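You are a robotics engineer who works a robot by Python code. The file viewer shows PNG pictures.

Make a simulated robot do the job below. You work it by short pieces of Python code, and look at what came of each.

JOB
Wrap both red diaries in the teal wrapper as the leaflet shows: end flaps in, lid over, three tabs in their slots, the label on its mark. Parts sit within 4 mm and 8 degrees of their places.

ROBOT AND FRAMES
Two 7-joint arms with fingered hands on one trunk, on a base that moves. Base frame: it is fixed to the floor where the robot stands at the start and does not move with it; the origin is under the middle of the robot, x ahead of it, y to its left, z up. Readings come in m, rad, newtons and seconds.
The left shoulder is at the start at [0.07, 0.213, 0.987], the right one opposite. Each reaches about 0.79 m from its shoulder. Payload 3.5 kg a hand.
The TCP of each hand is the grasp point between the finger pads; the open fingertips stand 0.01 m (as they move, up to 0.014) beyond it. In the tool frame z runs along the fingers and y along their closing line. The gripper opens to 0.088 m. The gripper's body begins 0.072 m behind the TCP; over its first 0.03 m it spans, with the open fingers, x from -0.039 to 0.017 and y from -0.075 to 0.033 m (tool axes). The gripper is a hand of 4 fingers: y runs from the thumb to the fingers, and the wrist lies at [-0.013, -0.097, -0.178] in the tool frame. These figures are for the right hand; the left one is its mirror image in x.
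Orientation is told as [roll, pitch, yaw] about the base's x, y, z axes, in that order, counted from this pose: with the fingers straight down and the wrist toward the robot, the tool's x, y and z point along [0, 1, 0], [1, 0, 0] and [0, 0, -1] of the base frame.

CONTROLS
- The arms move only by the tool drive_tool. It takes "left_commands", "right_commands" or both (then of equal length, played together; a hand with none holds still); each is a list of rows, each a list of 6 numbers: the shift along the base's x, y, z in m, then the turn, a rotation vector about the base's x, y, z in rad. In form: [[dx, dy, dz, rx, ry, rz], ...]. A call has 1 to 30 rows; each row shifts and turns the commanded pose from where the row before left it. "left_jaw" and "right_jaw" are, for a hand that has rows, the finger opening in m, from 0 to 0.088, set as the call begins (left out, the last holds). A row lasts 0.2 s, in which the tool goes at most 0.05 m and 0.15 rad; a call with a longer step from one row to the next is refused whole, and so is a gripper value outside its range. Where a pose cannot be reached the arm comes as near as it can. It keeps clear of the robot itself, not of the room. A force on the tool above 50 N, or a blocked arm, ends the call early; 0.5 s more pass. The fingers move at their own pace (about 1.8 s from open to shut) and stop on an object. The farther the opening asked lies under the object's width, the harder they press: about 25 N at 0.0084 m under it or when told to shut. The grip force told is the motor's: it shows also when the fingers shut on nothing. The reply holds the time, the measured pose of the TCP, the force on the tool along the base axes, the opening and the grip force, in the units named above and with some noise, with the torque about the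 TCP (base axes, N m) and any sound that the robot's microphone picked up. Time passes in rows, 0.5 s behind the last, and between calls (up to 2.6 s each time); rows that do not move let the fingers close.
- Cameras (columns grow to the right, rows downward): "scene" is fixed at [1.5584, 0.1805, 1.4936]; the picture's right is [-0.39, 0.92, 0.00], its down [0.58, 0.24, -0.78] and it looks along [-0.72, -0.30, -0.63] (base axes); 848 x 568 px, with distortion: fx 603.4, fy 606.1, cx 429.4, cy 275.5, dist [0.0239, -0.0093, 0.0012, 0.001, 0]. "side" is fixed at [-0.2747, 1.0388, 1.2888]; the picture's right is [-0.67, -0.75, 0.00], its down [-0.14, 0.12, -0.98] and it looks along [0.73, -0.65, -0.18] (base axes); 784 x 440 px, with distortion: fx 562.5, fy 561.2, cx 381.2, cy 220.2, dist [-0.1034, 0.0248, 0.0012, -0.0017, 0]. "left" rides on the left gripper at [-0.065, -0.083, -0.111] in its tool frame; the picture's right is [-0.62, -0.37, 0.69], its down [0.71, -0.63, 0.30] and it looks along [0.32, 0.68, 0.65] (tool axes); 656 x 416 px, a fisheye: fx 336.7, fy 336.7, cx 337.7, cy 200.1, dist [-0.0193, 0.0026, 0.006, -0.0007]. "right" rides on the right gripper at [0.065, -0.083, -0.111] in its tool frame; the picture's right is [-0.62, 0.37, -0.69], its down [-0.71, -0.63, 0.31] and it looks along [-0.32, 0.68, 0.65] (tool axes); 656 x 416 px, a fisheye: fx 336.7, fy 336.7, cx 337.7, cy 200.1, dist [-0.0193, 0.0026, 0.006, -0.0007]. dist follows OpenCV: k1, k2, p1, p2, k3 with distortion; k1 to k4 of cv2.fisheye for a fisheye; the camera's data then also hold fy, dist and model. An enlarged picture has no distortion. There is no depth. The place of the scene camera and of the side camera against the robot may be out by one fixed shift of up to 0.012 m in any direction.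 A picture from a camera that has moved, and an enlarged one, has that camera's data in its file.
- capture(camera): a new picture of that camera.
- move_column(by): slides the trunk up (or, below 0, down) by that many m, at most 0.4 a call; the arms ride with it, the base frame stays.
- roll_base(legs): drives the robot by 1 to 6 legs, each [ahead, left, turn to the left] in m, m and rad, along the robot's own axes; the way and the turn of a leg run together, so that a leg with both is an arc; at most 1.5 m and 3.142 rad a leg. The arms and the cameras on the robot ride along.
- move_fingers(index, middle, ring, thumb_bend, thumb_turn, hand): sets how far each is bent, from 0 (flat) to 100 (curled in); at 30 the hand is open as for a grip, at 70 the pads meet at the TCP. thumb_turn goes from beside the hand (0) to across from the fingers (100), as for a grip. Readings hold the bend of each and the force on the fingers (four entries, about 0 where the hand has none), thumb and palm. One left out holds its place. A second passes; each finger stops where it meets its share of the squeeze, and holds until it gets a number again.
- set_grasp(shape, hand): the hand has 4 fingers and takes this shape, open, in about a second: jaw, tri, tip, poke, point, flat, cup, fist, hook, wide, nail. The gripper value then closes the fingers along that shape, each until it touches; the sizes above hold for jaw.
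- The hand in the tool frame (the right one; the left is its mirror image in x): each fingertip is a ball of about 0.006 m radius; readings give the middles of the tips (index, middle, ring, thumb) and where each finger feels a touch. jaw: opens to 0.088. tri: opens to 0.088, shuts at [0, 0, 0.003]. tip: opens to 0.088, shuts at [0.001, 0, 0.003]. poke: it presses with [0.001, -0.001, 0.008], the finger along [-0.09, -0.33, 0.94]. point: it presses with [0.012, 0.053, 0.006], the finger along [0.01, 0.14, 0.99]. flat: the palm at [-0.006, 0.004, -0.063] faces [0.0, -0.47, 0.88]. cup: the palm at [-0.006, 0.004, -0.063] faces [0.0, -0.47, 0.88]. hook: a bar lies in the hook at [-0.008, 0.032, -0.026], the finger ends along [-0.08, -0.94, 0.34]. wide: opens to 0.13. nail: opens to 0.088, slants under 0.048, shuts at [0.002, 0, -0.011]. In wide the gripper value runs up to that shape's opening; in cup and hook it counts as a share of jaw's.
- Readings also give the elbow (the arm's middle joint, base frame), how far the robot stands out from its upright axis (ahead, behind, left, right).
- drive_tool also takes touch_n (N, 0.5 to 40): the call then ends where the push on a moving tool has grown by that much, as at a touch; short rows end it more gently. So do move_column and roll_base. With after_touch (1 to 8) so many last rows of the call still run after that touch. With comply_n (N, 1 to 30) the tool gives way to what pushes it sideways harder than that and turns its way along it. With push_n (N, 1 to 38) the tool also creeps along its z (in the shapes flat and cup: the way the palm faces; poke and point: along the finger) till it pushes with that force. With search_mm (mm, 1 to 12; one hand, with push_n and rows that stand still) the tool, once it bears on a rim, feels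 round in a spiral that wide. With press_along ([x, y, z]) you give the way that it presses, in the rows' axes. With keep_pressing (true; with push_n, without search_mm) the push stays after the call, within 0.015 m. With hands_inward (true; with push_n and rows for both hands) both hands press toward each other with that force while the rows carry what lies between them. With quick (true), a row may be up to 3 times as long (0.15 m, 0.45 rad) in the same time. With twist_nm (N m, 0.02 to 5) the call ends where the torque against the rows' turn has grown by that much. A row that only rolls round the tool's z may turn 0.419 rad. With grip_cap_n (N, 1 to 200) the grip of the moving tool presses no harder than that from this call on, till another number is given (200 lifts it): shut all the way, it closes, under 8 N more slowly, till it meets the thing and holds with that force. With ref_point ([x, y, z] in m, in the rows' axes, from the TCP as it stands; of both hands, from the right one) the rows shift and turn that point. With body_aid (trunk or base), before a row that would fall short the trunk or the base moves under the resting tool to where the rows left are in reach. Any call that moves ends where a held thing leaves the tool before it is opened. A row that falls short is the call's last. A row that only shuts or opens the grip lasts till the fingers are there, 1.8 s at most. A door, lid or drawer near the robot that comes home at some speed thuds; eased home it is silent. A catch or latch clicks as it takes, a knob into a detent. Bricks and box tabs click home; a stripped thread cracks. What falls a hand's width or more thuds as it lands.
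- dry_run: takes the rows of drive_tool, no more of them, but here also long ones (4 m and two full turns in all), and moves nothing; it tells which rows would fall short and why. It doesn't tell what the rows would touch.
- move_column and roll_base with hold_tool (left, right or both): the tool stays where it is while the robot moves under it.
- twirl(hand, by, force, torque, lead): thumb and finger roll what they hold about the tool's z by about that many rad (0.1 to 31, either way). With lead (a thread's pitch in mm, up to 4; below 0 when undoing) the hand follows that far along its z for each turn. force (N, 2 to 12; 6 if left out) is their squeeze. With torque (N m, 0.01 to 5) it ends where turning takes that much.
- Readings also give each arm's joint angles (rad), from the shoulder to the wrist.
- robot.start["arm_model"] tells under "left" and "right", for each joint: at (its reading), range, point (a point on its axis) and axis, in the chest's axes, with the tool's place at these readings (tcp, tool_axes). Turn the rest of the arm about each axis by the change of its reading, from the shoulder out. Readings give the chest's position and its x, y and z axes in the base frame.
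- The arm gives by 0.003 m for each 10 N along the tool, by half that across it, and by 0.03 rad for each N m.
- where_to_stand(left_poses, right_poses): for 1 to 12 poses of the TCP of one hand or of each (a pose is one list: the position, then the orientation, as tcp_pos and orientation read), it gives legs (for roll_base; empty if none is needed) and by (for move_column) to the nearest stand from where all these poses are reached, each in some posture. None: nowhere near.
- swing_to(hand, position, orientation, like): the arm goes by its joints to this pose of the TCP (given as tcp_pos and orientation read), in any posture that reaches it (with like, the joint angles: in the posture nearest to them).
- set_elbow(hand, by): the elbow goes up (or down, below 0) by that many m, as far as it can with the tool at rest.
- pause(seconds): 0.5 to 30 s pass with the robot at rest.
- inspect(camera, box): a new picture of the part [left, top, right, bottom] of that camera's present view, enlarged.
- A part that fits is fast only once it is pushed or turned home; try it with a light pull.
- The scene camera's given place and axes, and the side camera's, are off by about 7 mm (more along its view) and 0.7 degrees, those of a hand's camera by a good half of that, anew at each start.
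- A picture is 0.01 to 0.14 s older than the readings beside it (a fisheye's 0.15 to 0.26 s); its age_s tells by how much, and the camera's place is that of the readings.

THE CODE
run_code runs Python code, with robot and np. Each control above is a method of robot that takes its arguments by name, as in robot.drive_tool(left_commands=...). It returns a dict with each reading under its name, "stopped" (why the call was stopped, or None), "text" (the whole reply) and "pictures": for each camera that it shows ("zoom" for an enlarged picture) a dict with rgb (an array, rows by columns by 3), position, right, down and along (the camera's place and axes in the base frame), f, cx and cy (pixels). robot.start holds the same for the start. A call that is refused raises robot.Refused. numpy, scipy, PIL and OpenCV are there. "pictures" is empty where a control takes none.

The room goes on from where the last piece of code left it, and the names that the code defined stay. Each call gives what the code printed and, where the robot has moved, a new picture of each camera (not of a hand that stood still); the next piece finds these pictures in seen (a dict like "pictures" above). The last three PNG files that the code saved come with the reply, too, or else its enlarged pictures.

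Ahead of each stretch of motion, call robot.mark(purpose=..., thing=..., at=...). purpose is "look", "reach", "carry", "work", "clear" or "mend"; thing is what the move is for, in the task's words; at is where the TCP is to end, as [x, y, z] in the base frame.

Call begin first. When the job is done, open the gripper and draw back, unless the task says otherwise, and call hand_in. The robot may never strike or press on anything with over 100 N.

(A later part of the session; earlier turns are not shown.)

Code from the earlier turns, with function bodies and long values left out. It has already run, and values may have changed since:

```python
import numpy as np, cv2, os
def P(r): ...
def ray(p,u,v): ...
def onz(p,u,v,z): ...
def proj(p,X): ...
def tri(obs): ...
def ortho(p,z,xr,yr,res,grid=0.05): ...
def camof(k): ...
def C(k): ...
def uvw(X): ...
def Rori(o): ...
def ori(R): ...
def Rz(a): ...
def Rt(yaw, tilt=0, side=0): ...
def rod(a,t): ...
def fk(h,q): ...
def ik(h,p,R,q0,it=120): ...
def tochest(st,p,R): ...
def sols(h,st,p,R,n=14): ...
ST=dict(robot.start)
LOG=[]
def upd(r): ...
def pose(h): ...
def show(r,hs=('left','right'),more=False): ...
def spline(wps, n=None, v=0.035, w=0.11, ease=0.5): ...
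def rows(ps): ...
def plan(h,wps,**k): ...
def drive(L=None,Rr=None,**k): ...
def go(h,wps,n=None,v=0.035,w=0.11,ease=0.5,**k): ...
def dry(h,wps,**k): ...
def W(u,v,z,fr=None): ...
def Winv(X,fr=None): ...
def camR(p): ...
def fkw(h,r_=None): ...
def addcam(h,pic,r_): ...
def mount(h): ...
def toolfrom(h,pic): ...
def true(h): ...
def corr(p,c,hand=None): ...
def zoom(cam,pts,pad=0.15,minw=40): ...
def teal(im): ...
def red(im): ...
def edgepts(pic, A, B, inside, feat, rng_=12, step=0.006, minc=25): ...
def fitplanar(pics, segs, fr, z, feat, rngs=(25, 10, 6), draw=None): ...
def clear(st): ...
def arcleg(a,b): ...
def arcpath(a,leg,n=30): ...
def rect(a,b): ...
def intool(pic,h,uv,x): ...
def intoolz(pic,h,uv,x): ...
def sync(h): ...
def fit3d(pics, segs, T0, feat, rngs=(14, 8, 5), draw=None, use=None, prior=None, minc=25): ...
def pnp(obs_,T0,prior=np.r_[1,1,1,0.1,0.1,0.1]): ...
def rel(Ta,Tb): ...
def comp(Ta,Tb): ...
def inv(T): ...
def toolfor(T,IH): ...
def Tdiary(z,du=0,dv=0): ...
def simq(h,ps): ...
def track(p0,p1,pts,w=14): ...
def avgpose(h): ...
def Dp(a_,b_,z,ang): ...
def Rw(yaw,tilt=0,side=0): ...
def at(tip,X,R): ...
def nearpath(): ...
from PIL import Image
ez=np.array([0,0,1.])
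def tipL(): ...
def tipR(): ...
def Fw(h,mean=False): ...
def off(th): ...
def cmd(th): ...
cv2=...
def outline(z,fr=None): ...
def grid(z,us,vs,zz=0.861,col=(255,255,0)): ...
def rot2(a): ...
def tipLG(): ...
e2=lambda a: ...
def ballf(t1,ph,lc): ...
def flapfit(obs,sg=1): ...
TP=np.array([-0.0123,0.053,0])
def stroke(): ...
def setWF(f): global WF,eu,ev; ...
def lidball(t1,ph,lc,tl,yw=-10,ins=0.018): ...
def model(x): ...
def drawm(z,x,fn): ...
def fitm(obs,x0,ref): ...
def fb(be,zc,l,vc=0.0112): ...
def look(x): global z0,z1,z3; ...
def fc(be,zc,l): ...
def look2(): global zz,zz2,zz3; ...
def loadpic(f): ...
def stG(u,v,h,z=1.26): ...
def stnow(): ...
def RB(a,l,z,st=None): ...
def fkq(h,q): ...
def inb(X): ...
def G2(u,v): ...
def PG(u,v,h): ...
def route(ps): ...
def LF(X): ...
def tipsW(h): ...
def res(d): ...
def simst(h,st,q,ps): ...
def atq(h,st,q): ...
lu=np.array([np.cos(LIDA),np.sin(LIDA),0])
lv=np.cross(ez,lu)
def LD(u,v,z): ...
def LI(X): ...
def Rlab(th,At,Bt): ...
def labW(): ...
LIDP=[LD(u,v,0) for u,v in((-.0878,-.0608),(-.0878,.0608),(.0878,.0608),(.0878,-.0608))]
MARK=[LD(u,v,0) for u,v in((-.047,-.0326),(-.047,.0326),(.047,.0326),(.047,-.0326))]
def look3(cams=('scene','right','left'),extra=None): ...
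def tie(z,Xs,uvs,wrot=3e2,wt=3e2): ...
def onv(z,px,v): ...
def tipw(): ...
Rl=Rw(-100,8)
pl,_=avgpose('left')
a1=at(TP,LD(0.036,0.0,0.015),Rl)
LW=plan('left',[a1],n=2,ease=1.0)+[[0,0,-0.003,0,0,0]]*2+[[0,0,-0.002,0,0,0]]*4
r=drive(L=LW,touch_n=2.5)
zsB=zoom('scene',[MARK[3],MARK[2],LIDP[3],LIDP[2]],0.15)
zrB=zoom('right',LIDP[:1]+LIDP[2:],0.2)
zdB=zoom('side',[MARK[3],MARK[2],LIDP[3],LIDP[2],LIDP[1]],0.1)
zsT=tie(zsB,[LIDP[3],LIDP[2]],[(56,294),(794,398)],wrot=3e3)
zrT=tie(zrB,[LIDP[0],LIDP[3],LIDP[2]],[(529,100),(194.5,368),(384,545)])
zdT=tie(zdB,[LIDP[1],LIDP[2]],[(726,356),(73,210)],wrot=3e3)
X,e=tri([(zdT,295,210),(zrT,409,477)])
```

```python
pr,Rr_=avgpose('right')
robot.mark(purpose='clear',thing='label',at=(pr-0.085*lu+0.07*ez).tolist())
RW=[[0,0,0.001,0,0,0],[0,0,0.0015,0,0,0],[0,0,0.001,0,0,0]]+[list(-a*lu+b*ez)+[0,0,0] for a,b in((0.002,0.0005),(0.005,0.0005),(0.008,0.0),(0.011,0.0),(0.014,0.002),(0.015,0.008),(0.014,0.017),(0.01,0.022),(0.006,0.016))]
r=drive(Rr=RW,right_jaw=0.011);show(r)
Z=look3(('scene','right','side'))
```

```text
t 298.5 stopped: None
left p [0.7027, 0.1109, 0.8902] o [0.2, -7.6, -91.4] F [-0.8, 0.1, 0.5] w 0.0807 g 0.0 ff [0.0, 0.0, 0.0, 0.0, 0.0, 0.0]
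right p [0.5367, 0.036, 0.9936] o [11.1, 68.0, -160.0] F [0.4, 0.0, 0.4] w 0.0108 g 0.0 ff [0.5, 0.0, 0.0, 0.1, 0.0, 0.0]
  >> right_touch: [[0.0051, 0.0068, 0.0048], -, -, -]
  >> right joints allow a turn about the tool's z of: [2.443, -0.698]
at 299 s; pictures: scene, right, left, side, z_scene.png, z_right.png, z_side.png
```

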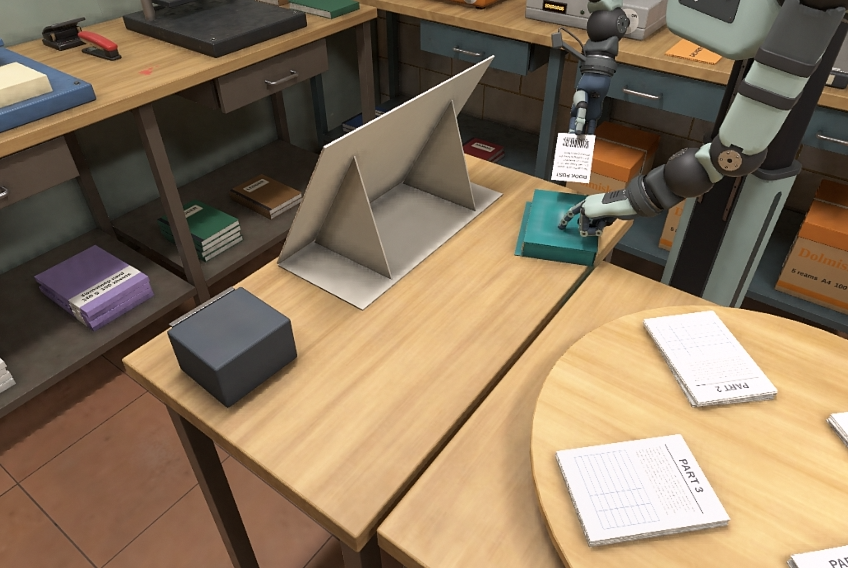

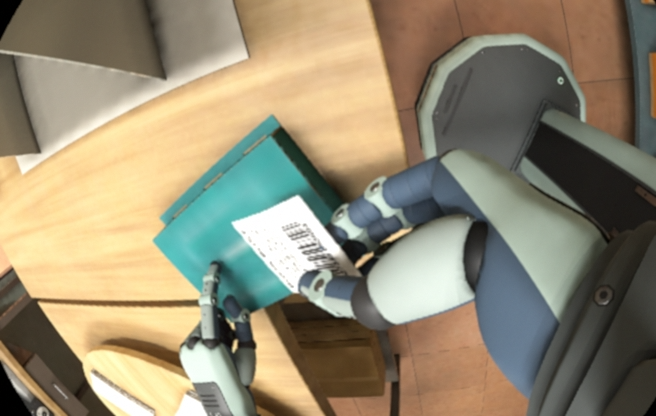

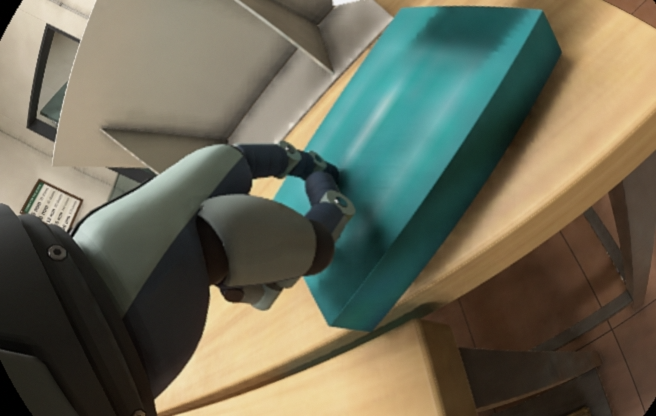

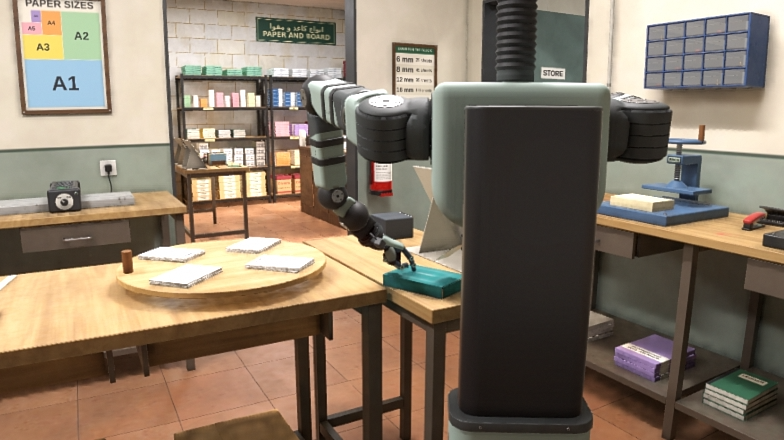

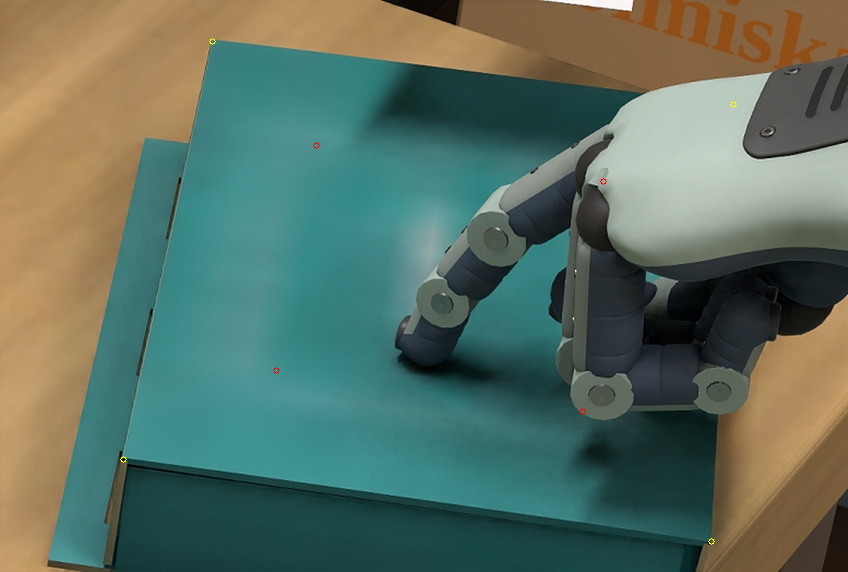

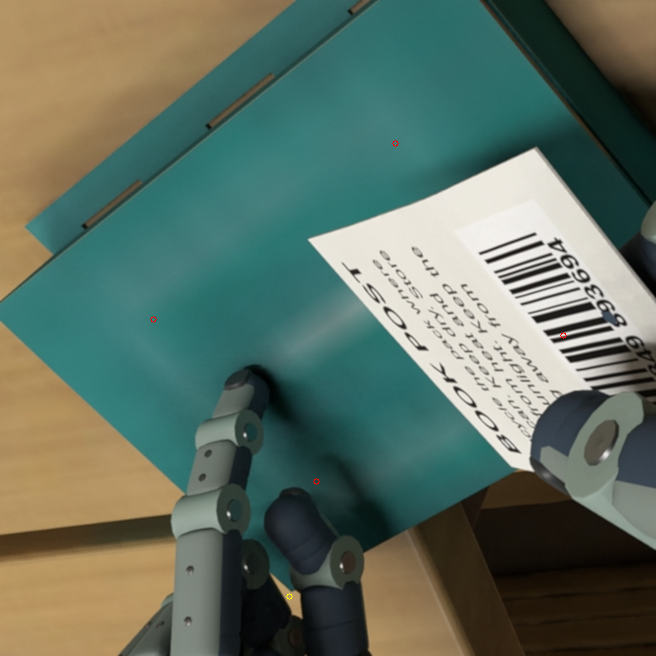

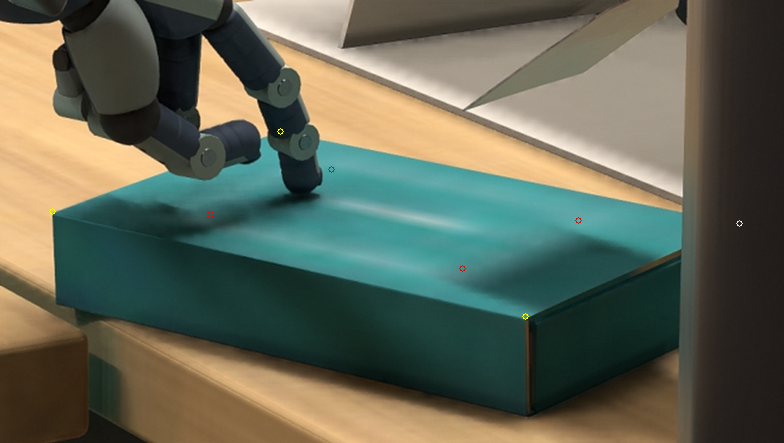

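```python
print(r['text'])
pr,Rr_=avgpose('right');T=tipsW('right');LB=[pr+Rr_@np.array(x) for x in((-.04,0,-.03),(.04,0,-.03),(-.04,.03,.085),(.04,.03,.085))]
zs=zoom('scene',LB,0.2);zr=zoom('right',LB,0.2);zl=zoom('left',LB,0.3)
for z,n in((zs,'a.png'),(zr,'b.png'),(zl,'c.png')):
    im=z['rgb'].copy()
    for q in proj(z,T):cv2.circle(im,(int(round(q[0])),int(round(q[1]))),3,(255,0,0),1)
    Image.fromarray(im).save(n)
```

```text
t: 298.5
left_tcp_pos: [0.7027, 0.1109, 0.8902]
left_orientation: [0.004, -0.133, -1.595]
left_contact_force: [-0.8, 0.1, 0.5]
left_wrist_torque: [0.02, 0.01, 0.02]
left_width: 0.0807
left_gripper_force: 0.0
left_shape: point
left_bend: [29.0, 100.0, 100.0, 98.0, 87.0]
left_finger forces: [0.0, 0.0, 0.0, 0.0, 0.0, 0.0]
left_fingertips: [[-0.0123, 0.0529, -0.0013], [0.0087, -0.0063, -0.0476], [0.0209, -0.0083, -0.0524], [-0.0161, 0.0266, -0.0222]]
left_joint angles: [1.953, 0.55, -0.066, 1.932, -0.635, 0.206, -1.419]
left_elbow: [0.7123, 0.3114, 1.329]
right_tcp_pos: [0.5367, 0.036, 0.9936]
right_orientation: [0.193, 1.186, -2.792]
right_contact_force: [0.4, 0.0, 0.4]
right_wrist_torque: [0.01, -0.01, 0.01]
right_width: 0.0108
right_gripper_force: 0.0
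right_shape: jaw
right_bend: [64.0, 65.0, 65.0, 65.0, 100.0]
right_finger forces: [0.5, 0.0, 0.0, 0.1, 0.0, 0.0]
right_fingertips: [[0.0044, 0.0121, 0.0042], [-0.0088, 0.0117, 0.0033], [-0.023, 0.012, 0.0005], [0.0007, -0.0124, 0.0025]]
right_touch: [[0.0051, 0.0068, 0.0048], -, -, -]
right_joint angles: [1.714, 0.29, 1.223, 2.25, 0.939, 0.553, 2.391]
right_elbow: [0.2852, -0.1596, 1.2929]
right joints allow a turn about the tool's z of: [2.443, -0.698]
trunk travel left (down, up): [-0.824, 0.016]
robot x, y, heading: [0.2321, 0.2856, -0.812]
stands out: [0.49, 0.265, 0.437, 0.34]
chest position: [0.2366, 0.2854, 1.2612]
chest axes: [[0.6888, -0.725, -0.0033], [0.725, 0.6888, -0.001], [0.003, -0.0017, 1.0]]
at 299 s; pictures: a.png, b.png, c.png
```

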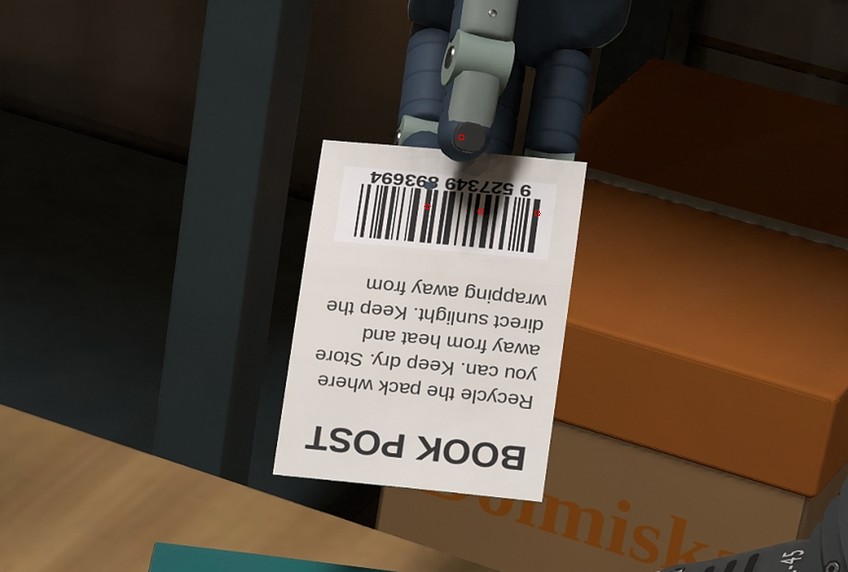

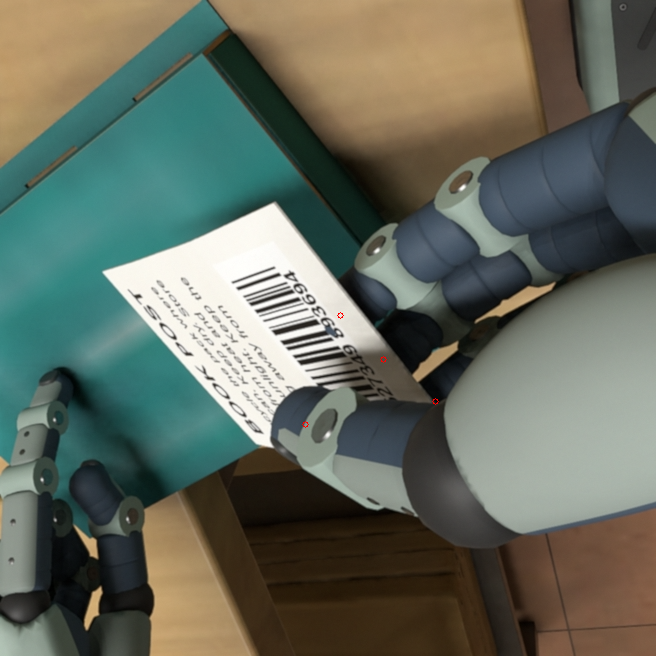

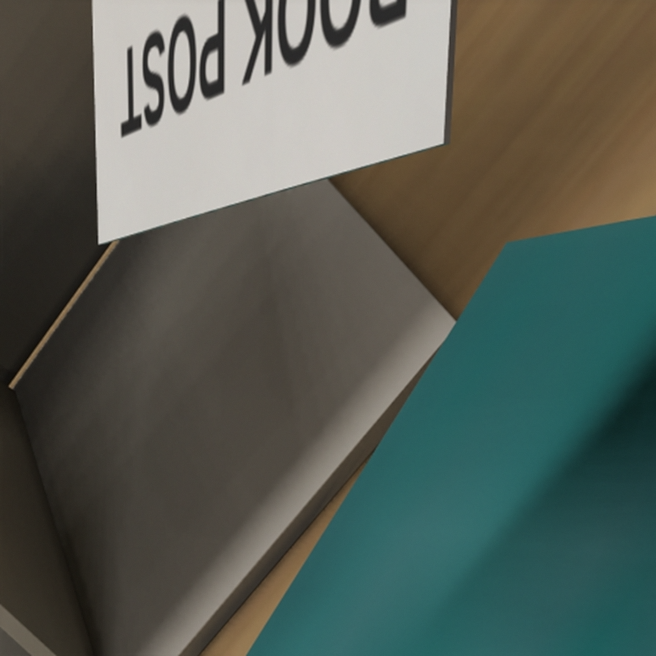

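```python
zrL=zoom('right',LIDP,0.15);zdL=zoom('side',LIDP[1:]+[LD(-0.04,0,0.08)],0.1)
print(proj(zrL,LIDP).round(1).tolist(),proj(zdL,LIDP).round(1).tolist())
Image.fromarray(zrL['rgb']).save('a.png');Image.fromarray(zdL['rgb']).save('b.png')
zsH=zs
```

```text
[[398.6, 97.8], [614.4, 364.7], [295.5, 537.5], [90.2, 343.7]] [[952.4, 317.6], [689.2, 432.2], [106.9, 302.4], [387.2, 204.2]]
at 299 s; pictures: a.png, b.png
```

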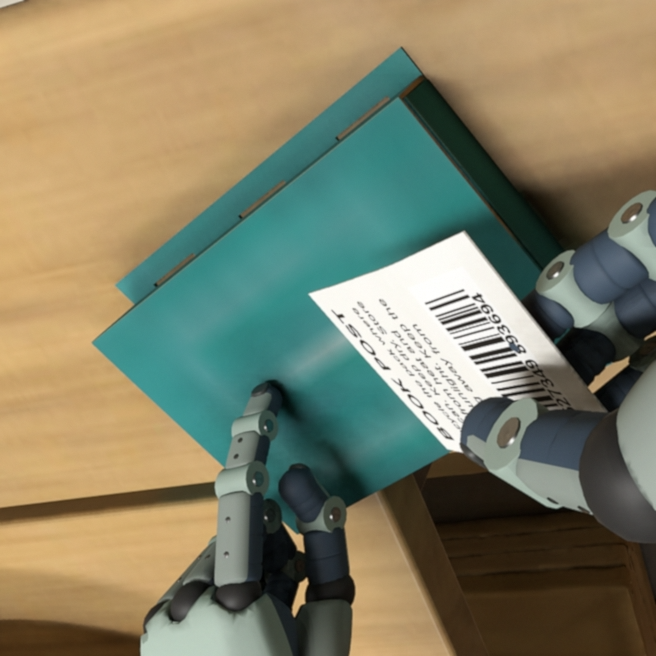

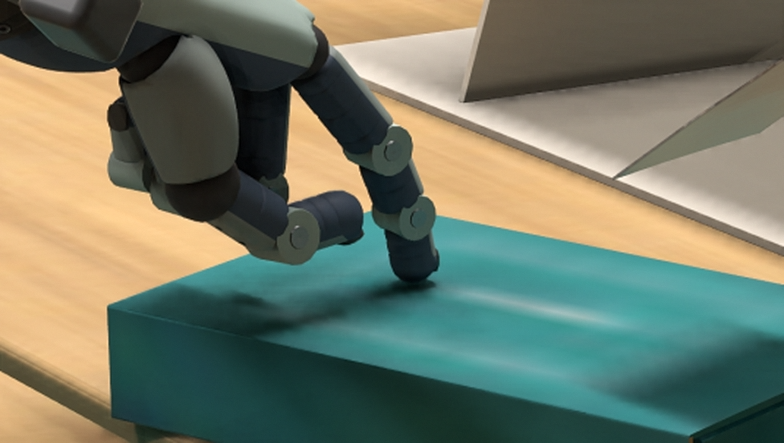

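```python
zrT=tie(zrL,[LIDP[0],LIDP[3],LIDP[2]],[(400,96.5),(92,343),(297,534)])
zdT=tie(zdL,[LIDP[1],LIDP[2]],[(690,436),(108,305)],wrot=3e3)
XA,e=tri([(zsH,542,501),(zdT,615,178)]);print('A',LI(XA).round(4),e)
XB,e=tri([(zsH,273,474),(zdT,761,133),(zrT,308,294)]);print('B',LI(XB).round(4),e)
XB2,e=tri([(zsH,273,474),(zdT,761,133)]);print('B',LI(XB2).round(4),e)
XD,e=tri([(zsH,323,140),(zrT,465,232)]);print('D',LI(XD).round(4),e)
XI,e=tri([(zsH,429,185),(zrT,514,349)]);print('index spot',LI(XI).round(4),e)
print(np.linalg.norm(XA-XB2),np.linalg.norm(XD-XB2),np.linalg.norm(XI-(XA+XB2)/2))
pr,Rr_=avgpose('right');print('tcp',LI(pr).round(4),[LI(t).round(4).tolist() for t in tipsW('right')])
print([(Rr_.T@(x-pr)).round(4).tolist() for x in (XA,XB2,XD,XI)])
```

```text
tie [ 0.0005 -0.001   0.0014  0.0048  0.0021 -0.0005] [-0.2  0.1  0.  -0.7  0.3  0.6]
tie [ 0.0001  0.0001  0.0009 -0.0001  0.0001  0.0001] [ 0.1 -0.4 -0.1  0.4]
A [-0.0469  0.0332  0.0496] [0.0006, 0.0006]
B [-0.0464 -0.0327  0.0482] [0.0006, 0.0009, 0.0009]
B [-0.0473 -0.0324  0.0478] [0.0004, 0.0004]
D [-0.1243 -0.0329  0.1015] [0.0, 0.0]
index spot [-0.1135 -0.0048  0.0975] [0.0001, 0.0001]
0.06564520354493447 0.09391635627898717 0.08256614346651611
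tcp [-0.1146  0.0007  0.1034] [[-0.1151, -0.0046, 0.0909], [-0.116, 0.0086, 0.0907], [-0.1189, 0.0228, 0.0904], [-0.1078, 0.0009, 0.114]]
[[-0.0353, 0.0228, 0.0823], [0.03, 0.0293, 0.0835], [0.0333, 0.0076, -0.0079], [0.0052, 0.0054, 0.0033]]
at 299 s; pictures: none, as the robot has not moved
```

```python
for r_ in LOG:
    for h in ('left','right'):
        ff=r_.get(h+'_finger forces')
        if ff and r_.get(h+'_shape') in('point','poke') and ff[0]>2:
            R_=Rori(r_[h+'_orientation']);F=np.array(r_.get(h+'_mean force',r_[h+'_contact_force']))
            print(r_['t'],h,r_[h+'_shape'],'ori',np.degrees(r_[h+'_orientation']).round(0),'F',F.round(1),'Ftool',(R_.T@F).round(1),'ff',ff[0],'tip',r_[h+'_fingertips'][0])
print(set((r_.get('left_shape'),r_.get('right_shape')) for r_ in LOG))
for r_ in LOG:
    if r_.get('left_shape')=='poke':print(r_['left_fingertips'],r_['left_bend']);break
```

```text
119.8 right point ori [  0. -22. -27.] F [-1.7  0.8  3.4] Ftool [-0.  -0.5 -3.9] ff 3.8 tip [0.0118, 0.0529, 0.0]
121.1 right point ori [ -0. -21. -27.] F [-0.2  0.1  4.6] Ftool [-0.1  1.4 -4.4] ff 4.7 tip [0.0118, 0.0529, 0.0]
131.2 right point ori [  0. -22. -27.] F [-0.4  0.7  8.6] Ftool [ 0.4  2.6 -8.2] ff 9.0 tip [0.0123, 0.0536, -0.0004]
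132.5 right point ori [  0. -22. -27.] F [ 0.  -0.2  8.7] Ftool [-0.1  3.3 -8. ] ff 7.7 tip [0.0118, 0.0519, -0.0005]
134.0 right point ori [  0. -22. -27.] F [ 0.5 -0.2  8.9] Ftool [ 0.1  3.8 -8.1] ff 9.0 tip [0.0116, 0.0524, -0.0001]
137.0 right point ori [  0. -22. -27.] F [ 0.3 -0.1  8.8] Ftool [ 0.   3.6 -8.1] ff 8.9 tip [0.012, 0.0531, -0.0001]
140.0 right point ori [  0. -22. -27.] F [ 1.  -0.2  5. ] Ftool [ 0.3  2.8 -4.2] ff 4.6 tip [0.0112, 0.05, 0.0005]
142.1 right point ori [  0. -22. -27.] F [ 0.2 -0.   3.1] Ftool [ 0.   1.4 -2.8] ff 2.6 tip [0.0107, 0.0522, -0.0002]
143.5 right point ori [  0. -22. -27.] F [-1.2  0.3  3.5] Ftool [-0.3  0.2 -3.7] ff 3.4 tip [0.0119, 0.0521, 0.001]
145.2 right point ori [  0. -22. -27.] F [-1.9  1.   5.6] Ftool [ 0.   0.1 -6. ] ff 4.6 tip [0.0103, 0.0534, 0.0005]
147.5 right point ori [  0. -22. -27.] F [-1.3  1.1  6.1] Ftool [ 0.4  0.8 -6.3] ff 3.7 tip [0.0126, 0.0535, 0.0]
148.8 right point ori [  0. -22. -27.] F [-0.6  0.3  5.6] Ftool [ 0.   1.5 -5.5] ff 4.8 tip [0.0115, 0.0531, 0.0002]
151.7 right point ori [  0. -22. -27.] F [0.1 0.1 6.7] Ftool [ 0.2  2.6 -6.2] ff 5.3 tip [0.0116, 0.0526, -0.0001]
153.2 right point ori [  0. -22. -27.] F [ 0.5 -0.5  6.4] Ftool [-0.2  3.1 -5.7] ff 5.5 tip [0.0116, 0.0526, -0.0001]
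155.0 right point ori [  0. -22. -27.] F [-0.3  0.4  7.3] Ftool [ 0.2  2.4 -6.9] ff 5.6 tip [0.0116, 0.0526, -0.0001]
156.3 right point ori [  0. -22. -27.] F [-0.9  0.4  7.2] Ftool [-0.   1.8 -7. ] ff 5.3 tip [0.0118, 0.0514, 0.0003]
157.9 right point ori [  0. -23. -27.] F [-0.3 -0.4  6.8] Ftool [-0.5  2.5 -6.3] ff 6.1 tip [0.0118, 0.0514, 0.0003]
160.0 right point ori [  0. -22. -27.] F [ 1.5 -0.4  4.4] Ftool [ 0.3  3.1 -3.5] ff 4.6 tip [0.0111, 0.0529, 0.0003]
163.2 right point ori [  0. -22. -27.] F [0.2 1.5 5.7] Ftool [ 1.4  1.7 -5.5] ff 5.1 tip [0.0116, 0.0518, -0.0002]
165.9 right point ori [  0. -23. -27.] F [0.2 2.  7.4] Ftool [ 1.9  2.2 -7.1] ff 6.2 tip [0.0129, 0.052, 0.0]
168.2 right point ori [  0. -22. -27.] F [-1.   2.2  7.3] Ftool [ 1.6  1.  -7.4] ff 6.2 tip [0.0129, 0.052, 0.0]
171.3 right point ori [  0. -22. -27.] F [-0.8  1.3  6.3] Ftool [ 0.8  1.2 -6.3] ff 4.9 tip [0.0129, 0.052, 0.0]
173.9 right point ori [  0. -22. -27.] F [-0.8  1.4  6.8] Ftool [ 0.9  1.4 -6.8] ff 5.6 tip [0.0108, 0.0536, 0.0003]
175.8 right point ori [  0. -22. -27.] F [1.  0.9 5.8] Ftool [ 1.3  2.7 -5.2] ff 5.4 tip [0.0126, 0.0517, 0.0004]
179.5 right point ori [  0. -22. -27.] F [-1.1  2.3  7.9] Ftool [ 1.6  1.1 -8.1] ff 6.1 tip [0.0122, 0.0529, 0.0001]
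181.1 right point ori [  0. -22. -27.] F [0.3 1.8 6.8] Ftool [ 1.8  2.1 -6.5] ff 6.1 tip [0.0122, 0.0529, 0.0001]
185.2 right point ori [  0. -22. -27.] F [-0.2  1.   7.3] Ftool [ 0.8  2.2 -7. ] ff 6.3 tip [0.0119, 0.0522, 0.0001]
188.9 right point ori [  0. -23. -27.] F [-2.1 -1.   6.4] Ftool [-1.8  1.2 -6.5] ff 6.3 tip [0.0119, 0.0522, 0.0001]
193.5 right point ori [  0. -22. -27.] F [-1.6  0.4  7.9] Ftool [-0.3  1.5 -7.9] ff 5.8 tip [0.0115, 0.0535, -0.0005]
197.7 left point ori [   0.  -24. -177.] F [ 0.  -0.5  4.9] Ftool [ 0.5  2.  -4.5] ff 2.1 tip [-0.0126, 0.0532, 0.0001]
213.8 left point ori [ -9. -15. 168.] F [ 0.2 -4.2  2.2] Ftool [ 3.6 -0.4 -3. ] ff 4.3 tip [-0.0103, 0.0524, 0.0001]
216.2 right point ori [ -0.  -3. -31.] F [-0.4  2.3  0.3] Ftool [ 1.8 -1.5 -0.4] ff 2.2 tip [0.0116, 0.052, -0.0003]
218.6 left point ori [ -9. -15. 169.] F [ 0.7 -5.2  0.6] Ftool [ 4.7 -1.5 -1.8] ff 6.4 tip [-0.011, 0.0507, 0.0018]
218.6 right point ori [ -0.  -3. -31.] F [-1.9  6.8  0. ] Ftool [ 4.9 -5.1 -0.2] ff 6.5 tip [0.0116, 0.052, -0.0003]
220.3 left point ori [ -9. -15. 168.] F [ 2.6 -5.6  1.4] Ftool [ 4.5 -3.2 -3. ] ff 6.0 tip [-0.012, 0.0534, 0.0005]
220.3 right point ori [ -0.  -3. -30.] F [-1.5  5.3 -0.4] Ftool [ 3.8 -4.   0.2] ff 5.9 tip [0.011, 0.0537, 0.0003]
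221.8 left point ori [ -9. -15. 168.] F [ 0.7 -2.6  0.9] Ftool [ 2.2 -0.9 -1.5] ff 2.7 tip [-0.012, 0.0543, -0.0008]
221.8 right point ori [ -0.  -3. -31.] F [-0.6  3.6 -0.9] Ftool [ 2.8 -2.3  0.8] ff 3.3 tip [0.0105, 0.0551, -0.0009]
223.2 left point ori [ -9. -15. 168.] F [ 0.  -2.1  0. ] Ftool [ 2.  -0.4 -0.5] ff 2.2 tip [-0.0122, 0.0522, -0.0002]
223.2 right point ori [ -0.  -3. -31.] F [-0.6  2.7 -0.2] Ftool [ 2.  -1.9  0.1] ff 2.4 tip [0.011, 0.0531, -0.0005]
224.7 left point ori [ -9. -15. 168.] F [ 0.7 -2.9 -0.6] Ftool [ 2.7 -1.3 -0.2] ff 3.1 tip [-0.0103, 0.052, 0.0013]
224.7 right point ori [ -0.  -3. -31.] F [-0.1  2.   0. ] Ftool [ 1.6 -1.1 -0.1] ff 2.2 tip [0.0123, 0.0517, 0.0009]
226.3 right point ori [ -0.  -3. -31.] F [-0.6  2.6  0.1] Ftool [ 1.9 -1.9 -0.2] ff 2.4 tip [0.0125, 0.0528, -0.0003]
230.8 right point ori [  0. -10. -27.] F [-3.4  0.7 11.2] Ftool [ -0.8  -1.4 -11.6] ff 10.4 tip [0.012, 0.0542, -0.0004]
234.5 left point ori [  -0.  -15. -174.] F [2.8 0.1 0.8] Ftool [ 0.2 -2.5 -1.4] ff 2.7 tip [-0.0105, 0.0495, 0.0007]
234.5 right point ori [  0. -10. -27.] F [-0.5 -0.2 11.4] Ftool [ -0.3   1.5 -11.3] ff 11.3 tip [0.0112, 0.0521, -0.0001]
235.8 left point ori [  -0.  -15. -174.] F [5.8 0.4 1.6] Ftool [ 0.1 -5.3 -3. ] ff 5.9 tip [-0.0106, 0.0512, 0.0003]
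235.8 right point ori [  0. -10. -27.] F [-0.8 -0.6 12.5] Ftool [ -0.8   1.7 -12.4] ff 12.1 tip [0.0127, 0.0527, -0.0005]
238.3 left point ori [  -0.  -15. -174.] F [6.4 0.5 0.6] Ftool [ 0.1 -6.  -2.2] ff 6.4 tip [-0.0126, 0.055, -0.0002]
238.3 right point ori [  0. -10. -27.] F [-1.7 -0.1 12.1] Ftool [ -0.8   0.6 -12.2] ff 12.3 tip [0.0127, 0.0527, -0.0005]
240.4 right point ori [  0. -10. -27.] F [-3.1  0.7 11.6] Ftool [ -0.7  -1.1 -12. ] ff 11.6 tip [0.0107, 0.0525, -0.0009]
{('wide', 'jaw'), ('wide', 'point'), ('point', 'jaw'), ('jaw', 'jaw'), ('fingers', 'point'), ('point', 'point'), ('nail', 'point')}
at 299 s; pictures: none, as the robot has not moved
```

```python
pr,Rr_=avgpose('right');ST['right_tcp_pos']=pr.tolist();pl,_=avgpose('left');ST['left_tcp_pos']=pl.tolist()
c0=LI(pr);print(c0)
tgt=LD(-0.0307,c0[1]-0.0003,0.034)
robot.mark(purpose='mend',thing='label',at=tgt.tolist())
Rc=pose('right')[1];v_=c0[1]-0.0003
RW=plan('right',[(LD(-0.06,v_,0.098),Rc),(LD(-0.027,v_,0.076),Rc),(LD(-0.0195,v_,0.0565),Rc)],n=7,ease=0.6)
RW+=[list(a*lu+b*ez)+[0,0,0] for a,b in((-0.0035,-0.0055),(-0.0037,-0.007),(-0.0026,-0.006),(-0.0014,-0.004))]
tl=LI(tipw());print(tl)
Rl=Rw(-100,8)
pa=spline([pose('left'),at(TP,LD(0.037,0.003,0.03),Rl),at(TP,LD(0.036,0.006,0.044),Rl)],n=4,ease=0.7)
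pb=spline([pa[-1],at(TP,LD(0.035,0.0,0.023),Rl)],n=7,ease=0.25)
LW=rows(pa)+rows(pb)
print(np.round(np.array(LW)[:,:3],4).tolist(),len(RW),len(LW))
cr=c0+np.cumsum([[x[:3]@lu,x[:3]@lv,x[2]] for x in np.array(RW)],0);cl=tl+np.cumsum([[x[:3]@lu,x[:3]@lv,x[2]] for x in np.array(LW)],0)
for a,b in zip(cr,cl):print('far edge',(a+[0.0676,0,-0.0546]).round(3),'left tip',b.round(3))
```

```text
[-0.1146503   0.00074328  0.10336636]
[ 0.03744308 -0.00155995  0.00567825]
[[-0.0005, 0.0012, 0.0071], [-0.001, 0.0021, 0.0121], [-0.0012, 0.0023, 0.012], [-0.0008, 0.0014, 0.007], [-0.0, -0.0007, -0.0025], [-0.0, -0.0009, -0.003], [-0.0, -0.0009, -0.0033], [-0.0, -0.001, -0.0034], [-0.0, -0.0009, -0.0033], [-0.0, -0.0009, -0.003], [-0.0, -0.0007, -0.0025]] 11 11
far edge [-0.036  0.001  0.049] left tip [ 0.037 -0.     0.013]
far edge [-0.019  0.001  0.047] left tip [0.036 0.002 0.025]
far edge [0.    0.    0.045] left tip [0.036 0.004 0.037]
far edge [0.02  0.    0.039] left tip [0.035 0.006 0.044]
far edge [0.037 0.    0.026] left tip [0.035 0.005 0.041]
far edge [0.045 0.    0.013] left tip [0.035 0.004 0.038]
far edge [0.048 0.    0.002] left tip [0.035 0.003 0.035]
far edge [ 0.045  0.    -0.004] left tip [0.035 0.002 0.032]
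far edge [ 0.041  0.    -0.011] left tip [0.034 0.002 0.028]
far edge [ 0.038  0.    -0.017] left tip [0.034 0.001 0.025]
far edge [ 0.037  0.    -0.021] left tip [ 0.034 -0.     0.023]
at 299 s; pictures: none, as the robot has not moved
```

```python
RW=plan('right',[(LD(-0.072,v_,0.085),Rc),(LD(-0.032,v_,0.068),Rc),(LD(-0.0195,v_,0.0565),Rc)],n=7,ease=0.55)
RW+=[list(a*lu+b*ez)+[0,0,0] for a,b in((-0.0035,-0.0055),(-0.0037,-0.007),(-0.0026,-0.006),(-0.0014,-0.004))]
cr=c0+np.cumsum([[x[:3]@lu,x[:3]@lv,x[2]] for x in np.array(RW)],0)
print([(a+[0.0676,0,-0.0546]).round(3).tolist() for a in cr])
r=drive(L=LW,Rr=RW);show(r)
print(LI(avgpose('right')[0]).round(4),LI(tipw()).round(4))
Z=look3(('scene','right','side'))
```

```text
[[-0.038, 0.001, 0.045], [-0.024, 0.001, 0.039], [-0.007, 0.0, 0.031], [0.011, 0.0, 0.024], [0.028, 0.0, 0.017], [0.041, 0.0, 0.009], [0.048, 0.0, 0.002], [0.045, 0.0, -0.004], [0.041, 0.0, -0.011], [0.038, 0.0, -0.017], [0.037, 0.0, -0.021]]
t 301.7 stopped: None
left p [0.6969, 0.1122, 0.9084] o [-0.3, -8.0, -91.3] F [-0.4, -0.4, -0.3] w 0.0807 g 0.0 ff [0.0, 0.0, 0.0, 0.0, 0.0, 0.1]
right p [0.6189, 0.0507, 0.9246] o [11.1, 68.0, -159.9] F [0.2, 0.0, 0.8] w 0.0121 g 0.1 ff [0.6, 0.1, 0.0, 0.0, 0.1, 0.0]
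  >> right_touch: [[0.0045, 0.0065, 0.0037], -, -, -]
  >> left joints allow a turn about the tool's z of: [2.618, -0.873]
  >> right joints allow a turn about the tool's z of: [2.967, -1.222]
[-0.0303  0.0021  0.0338] [0.0345 0.0008 0.0235]
at 302 s; pictures: scene, right, left, side, z_scene.png, z_right.png, z_side.png
```

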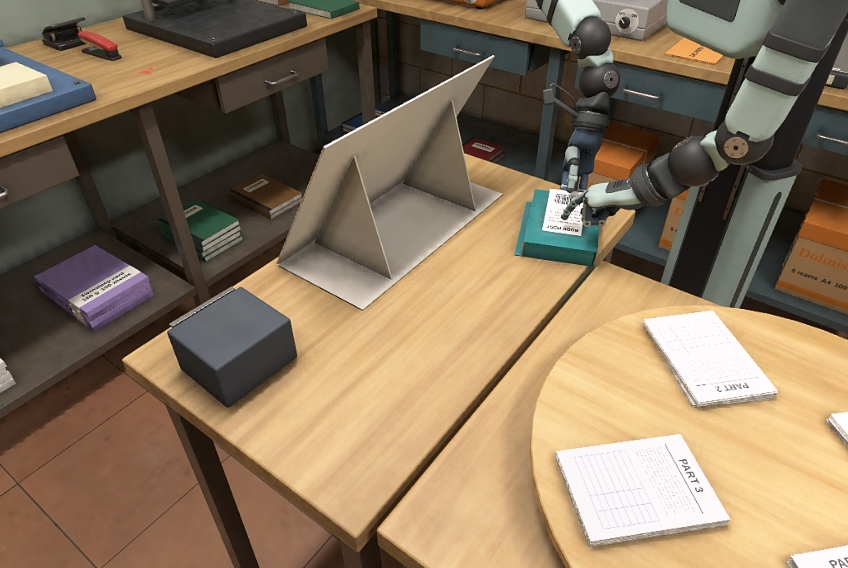

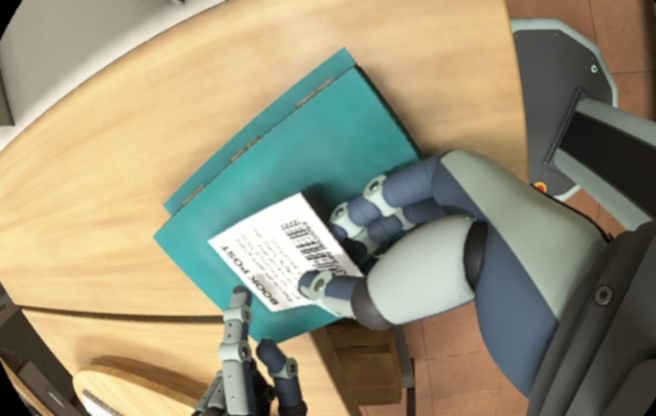

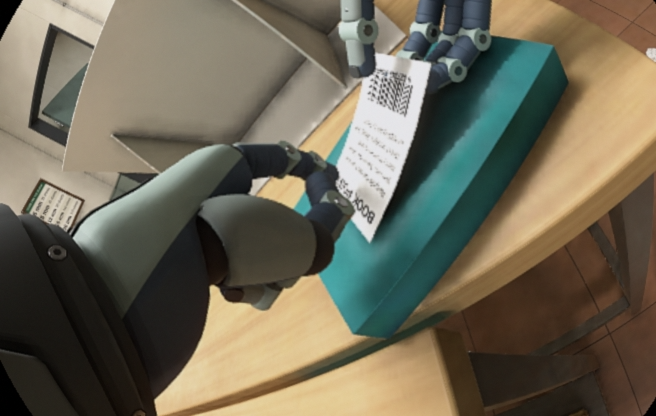

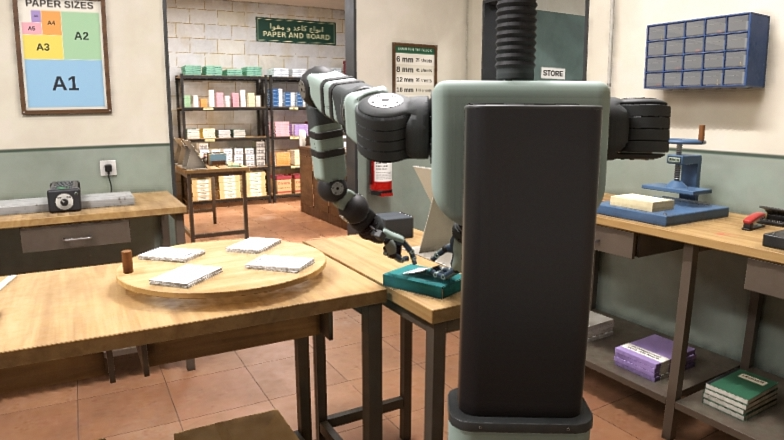

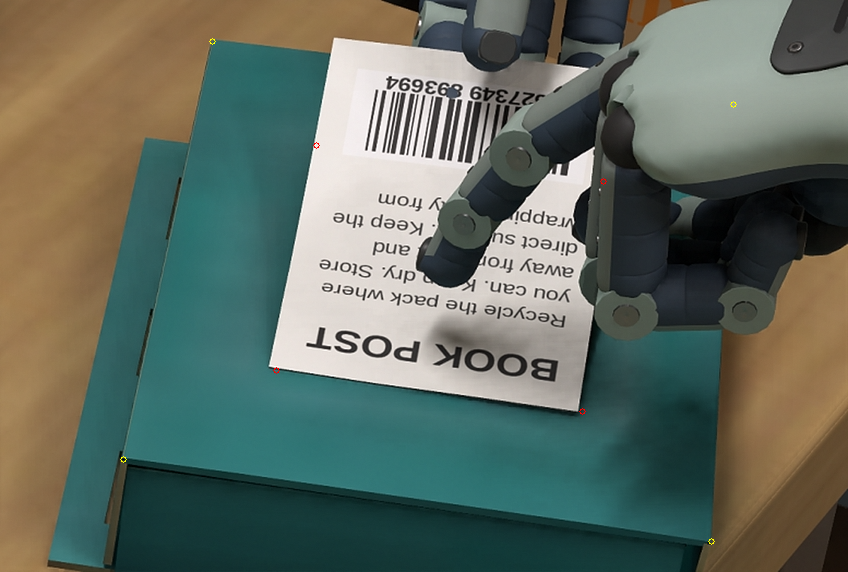

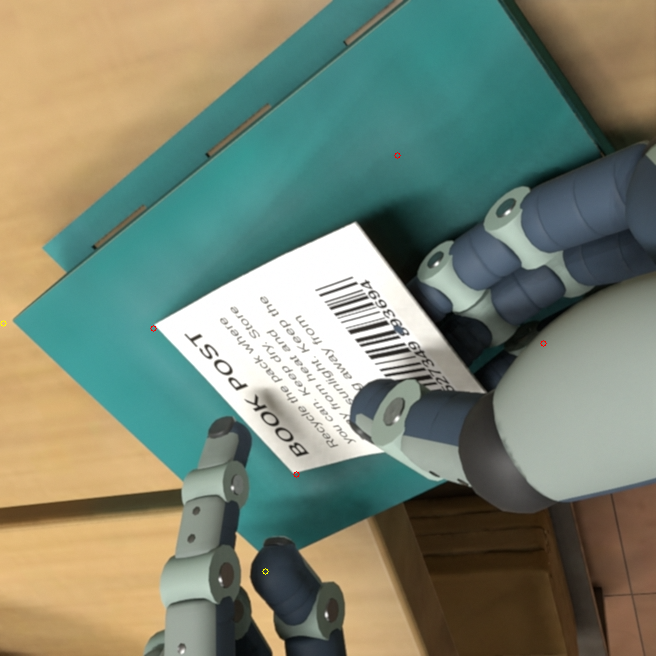

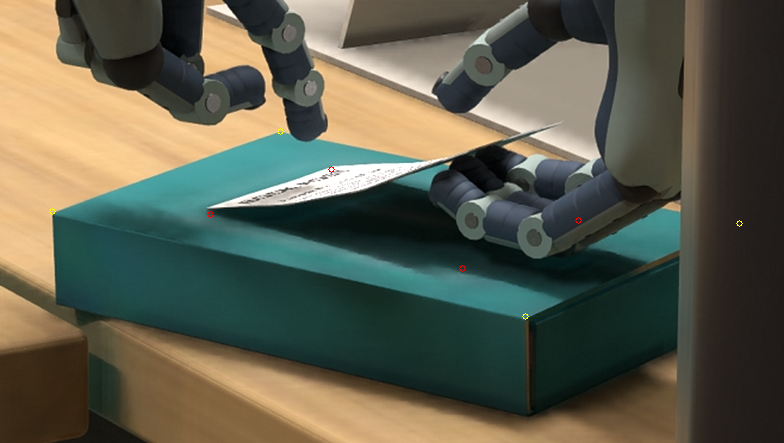

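```python
zs=Z['scene']
for zz in (0.0012,0.002):print(zz,LI(onz(zs,269,367,0.8922+zz)).round(4),LI(onz(zs,578,411,0.8922+zz)).round(4))
robot.mark(purpose='work',thing='label',at=at(TP,LD(0.035,0,0.007),Rl)[0].tolist())
d=0.0005*lu
LW=[list(d*f+[0,0,z_])+[0,0,0] for f,z_ in((0.5,-0.005),(0.5,-0.006),(0,-0.004),(0,-0.0015))]
r=drive(L=LW);show(r,('left',));print(LI(tipw()).round(4))
r=drive(L=[[0]*6]*6,push_n=6,press_along=[0,0,-1],keep_pressing=True);show(r)
print(LI(tipw()).round(4))
Z=look3(('scene','right','side'))
```

```text
0.0012 [ 0.0481 -0.0341  0.0012] [0.049  0.0316 0.0012]
0.002 [ 0.0493 -0.0341  0.002 ] [0.0502 0.0316 0.002 ]
t 303.1 stopped: None
left p [0.6975, 0.1114, 0.8919] o [-0.3, -8.0, -91.3] F [0.8, -0.8, -0.9] w 0.0807 g 0.0 ff [0.1, 0.0, 0.0, 0.0, 0.1, 0.0]
  >> right_touch: [[0.0049, 0.0069, 0.0036], -, -, -]
  >> left joints allow a turn about the tool's z of: [2.618, -0.873]
[0.0351 0.0002 0.007 ]
t 304.8 stopped: None
left p [0.6962, 0.1109, 0.8867] o [-0.4, -8.7, -91.3] F [0.7, 1.1, 5.7] w 0.0 g 0.0 ff [5.4, 0.0, 0.0, 0.1, 0.0, 0.1]
right p [0.6188, 0.0507, 0.9249] o [11.1, 68.0, -159.9] F [0.3, 0.3, 0.1] w 0.0121 g 0.1 ff [0.7, 0.0, 0.0, 0.0, 0.0, 0.0]
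  >> left_mean force: [0.09, 0.93, 3.34]
  >> left_still pressing with: 6
  >> left_touch: [[-0.0115, 0.0529, 0.0034], -, -, -]
  >> right_mean force: [-0.08, 0.16, -0.09]
  >> right_touch: [[0.0046, 0.0073, 0.0039], -, -, -]
  >> left joints allow a turn about the tool's z of: [2.618, -0.873]
[ 0.0337 -0.0005  0.0029]
at 305 s; pictures: scene, left, side, z_scene.png, z_right.png, z_side.png
```

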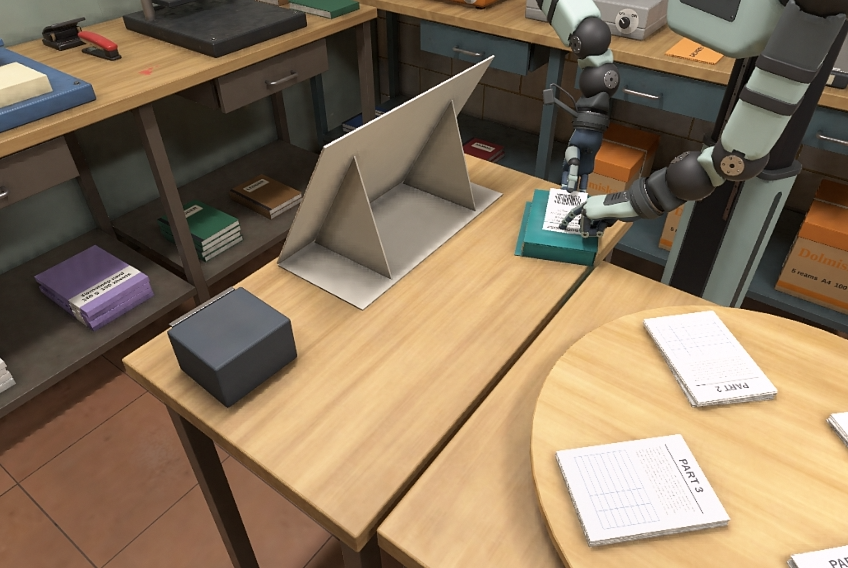

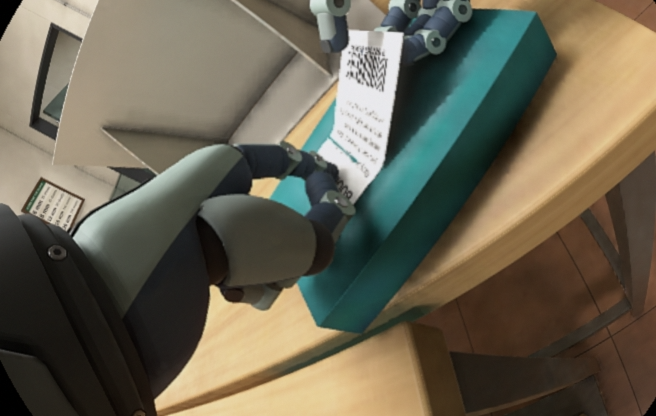

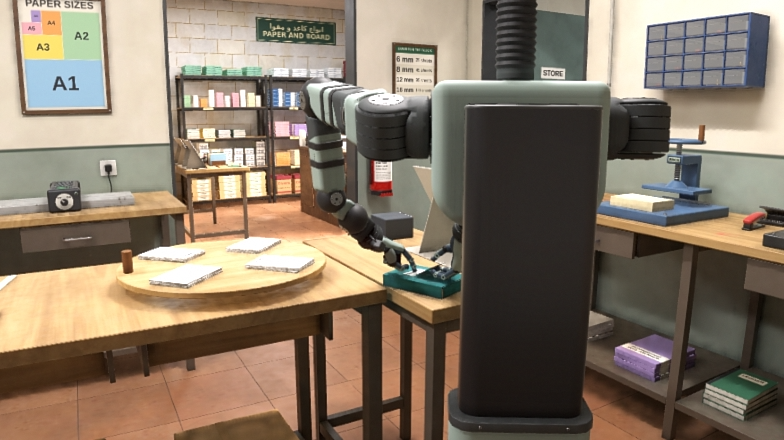

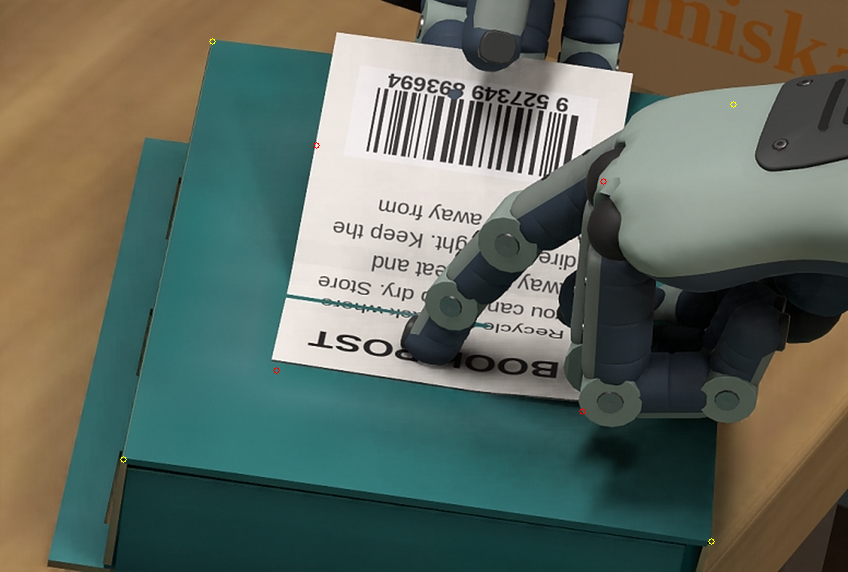

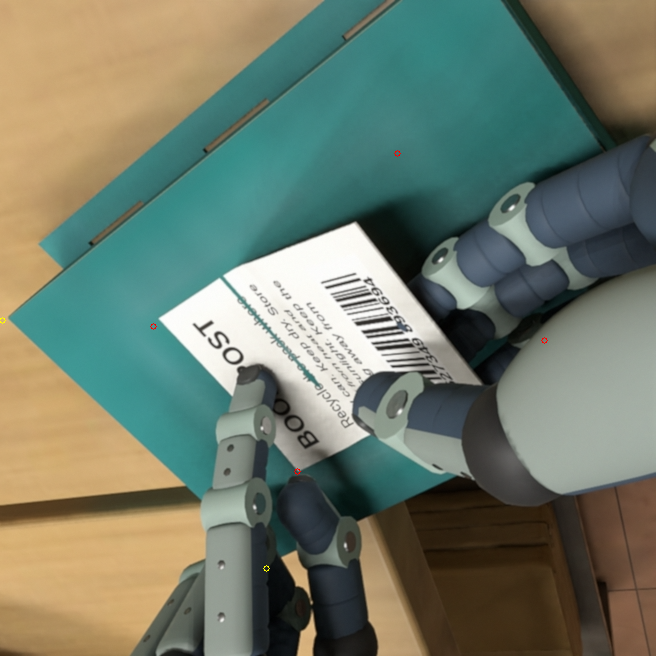

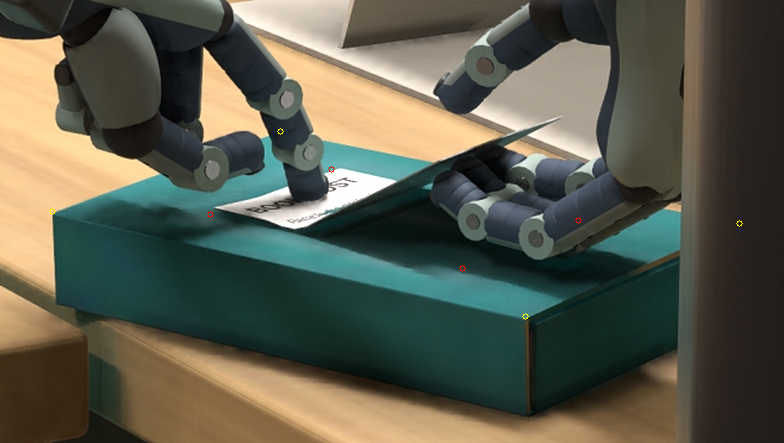

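```python
zsB=zoom('scene',[MARK[3],MARK[2],LIDP[3],LIDP[2]],0.15);Image.fromarray(zsB['rgb']).save('a.png')
zrB=zoom('right',LIDP[:1]+LIDP[2:],0.2);Image.fromarray(zrB['rgb']).save('b.png')
zdB=zoom('side',[MARK[3],MARK[2],LIDP[3],LIDP[2],LIDP[1]],0.1);Image.fromarray(zdB['rgb']).save('c.png')
for z in (zsB,zrB,zdB):print(proj(z,LIDP).round(1).tolist(),proj(z,MARK).round(1).tolist())
```

```text
[[168.1, -231.6], [822.4, -151.9], [794.6, 396.5], [55.8, 294.1]] [[297.8, -101.3], [658.2, -56.1], [632.6, 233.7], [248.0, 182.1]]
[[525.4, 99.1], [724.0, 389.1], [383.6, 550.0], [191.8, 369.9]] [[478.4, 248.2], [585.2, 384.2], [405.9, 479.6], [301.4, 373.8]]
[[1021.2, 224.3], [725.7, 353.0], [72.1, 207.3], [386.7, 97.0]] [[798.9, 220.3], [637.7, 286.7], [290.6, 211.2], [457.2, 150.1]]
at 305 s; pictures: a.png, b.png, c.png
```

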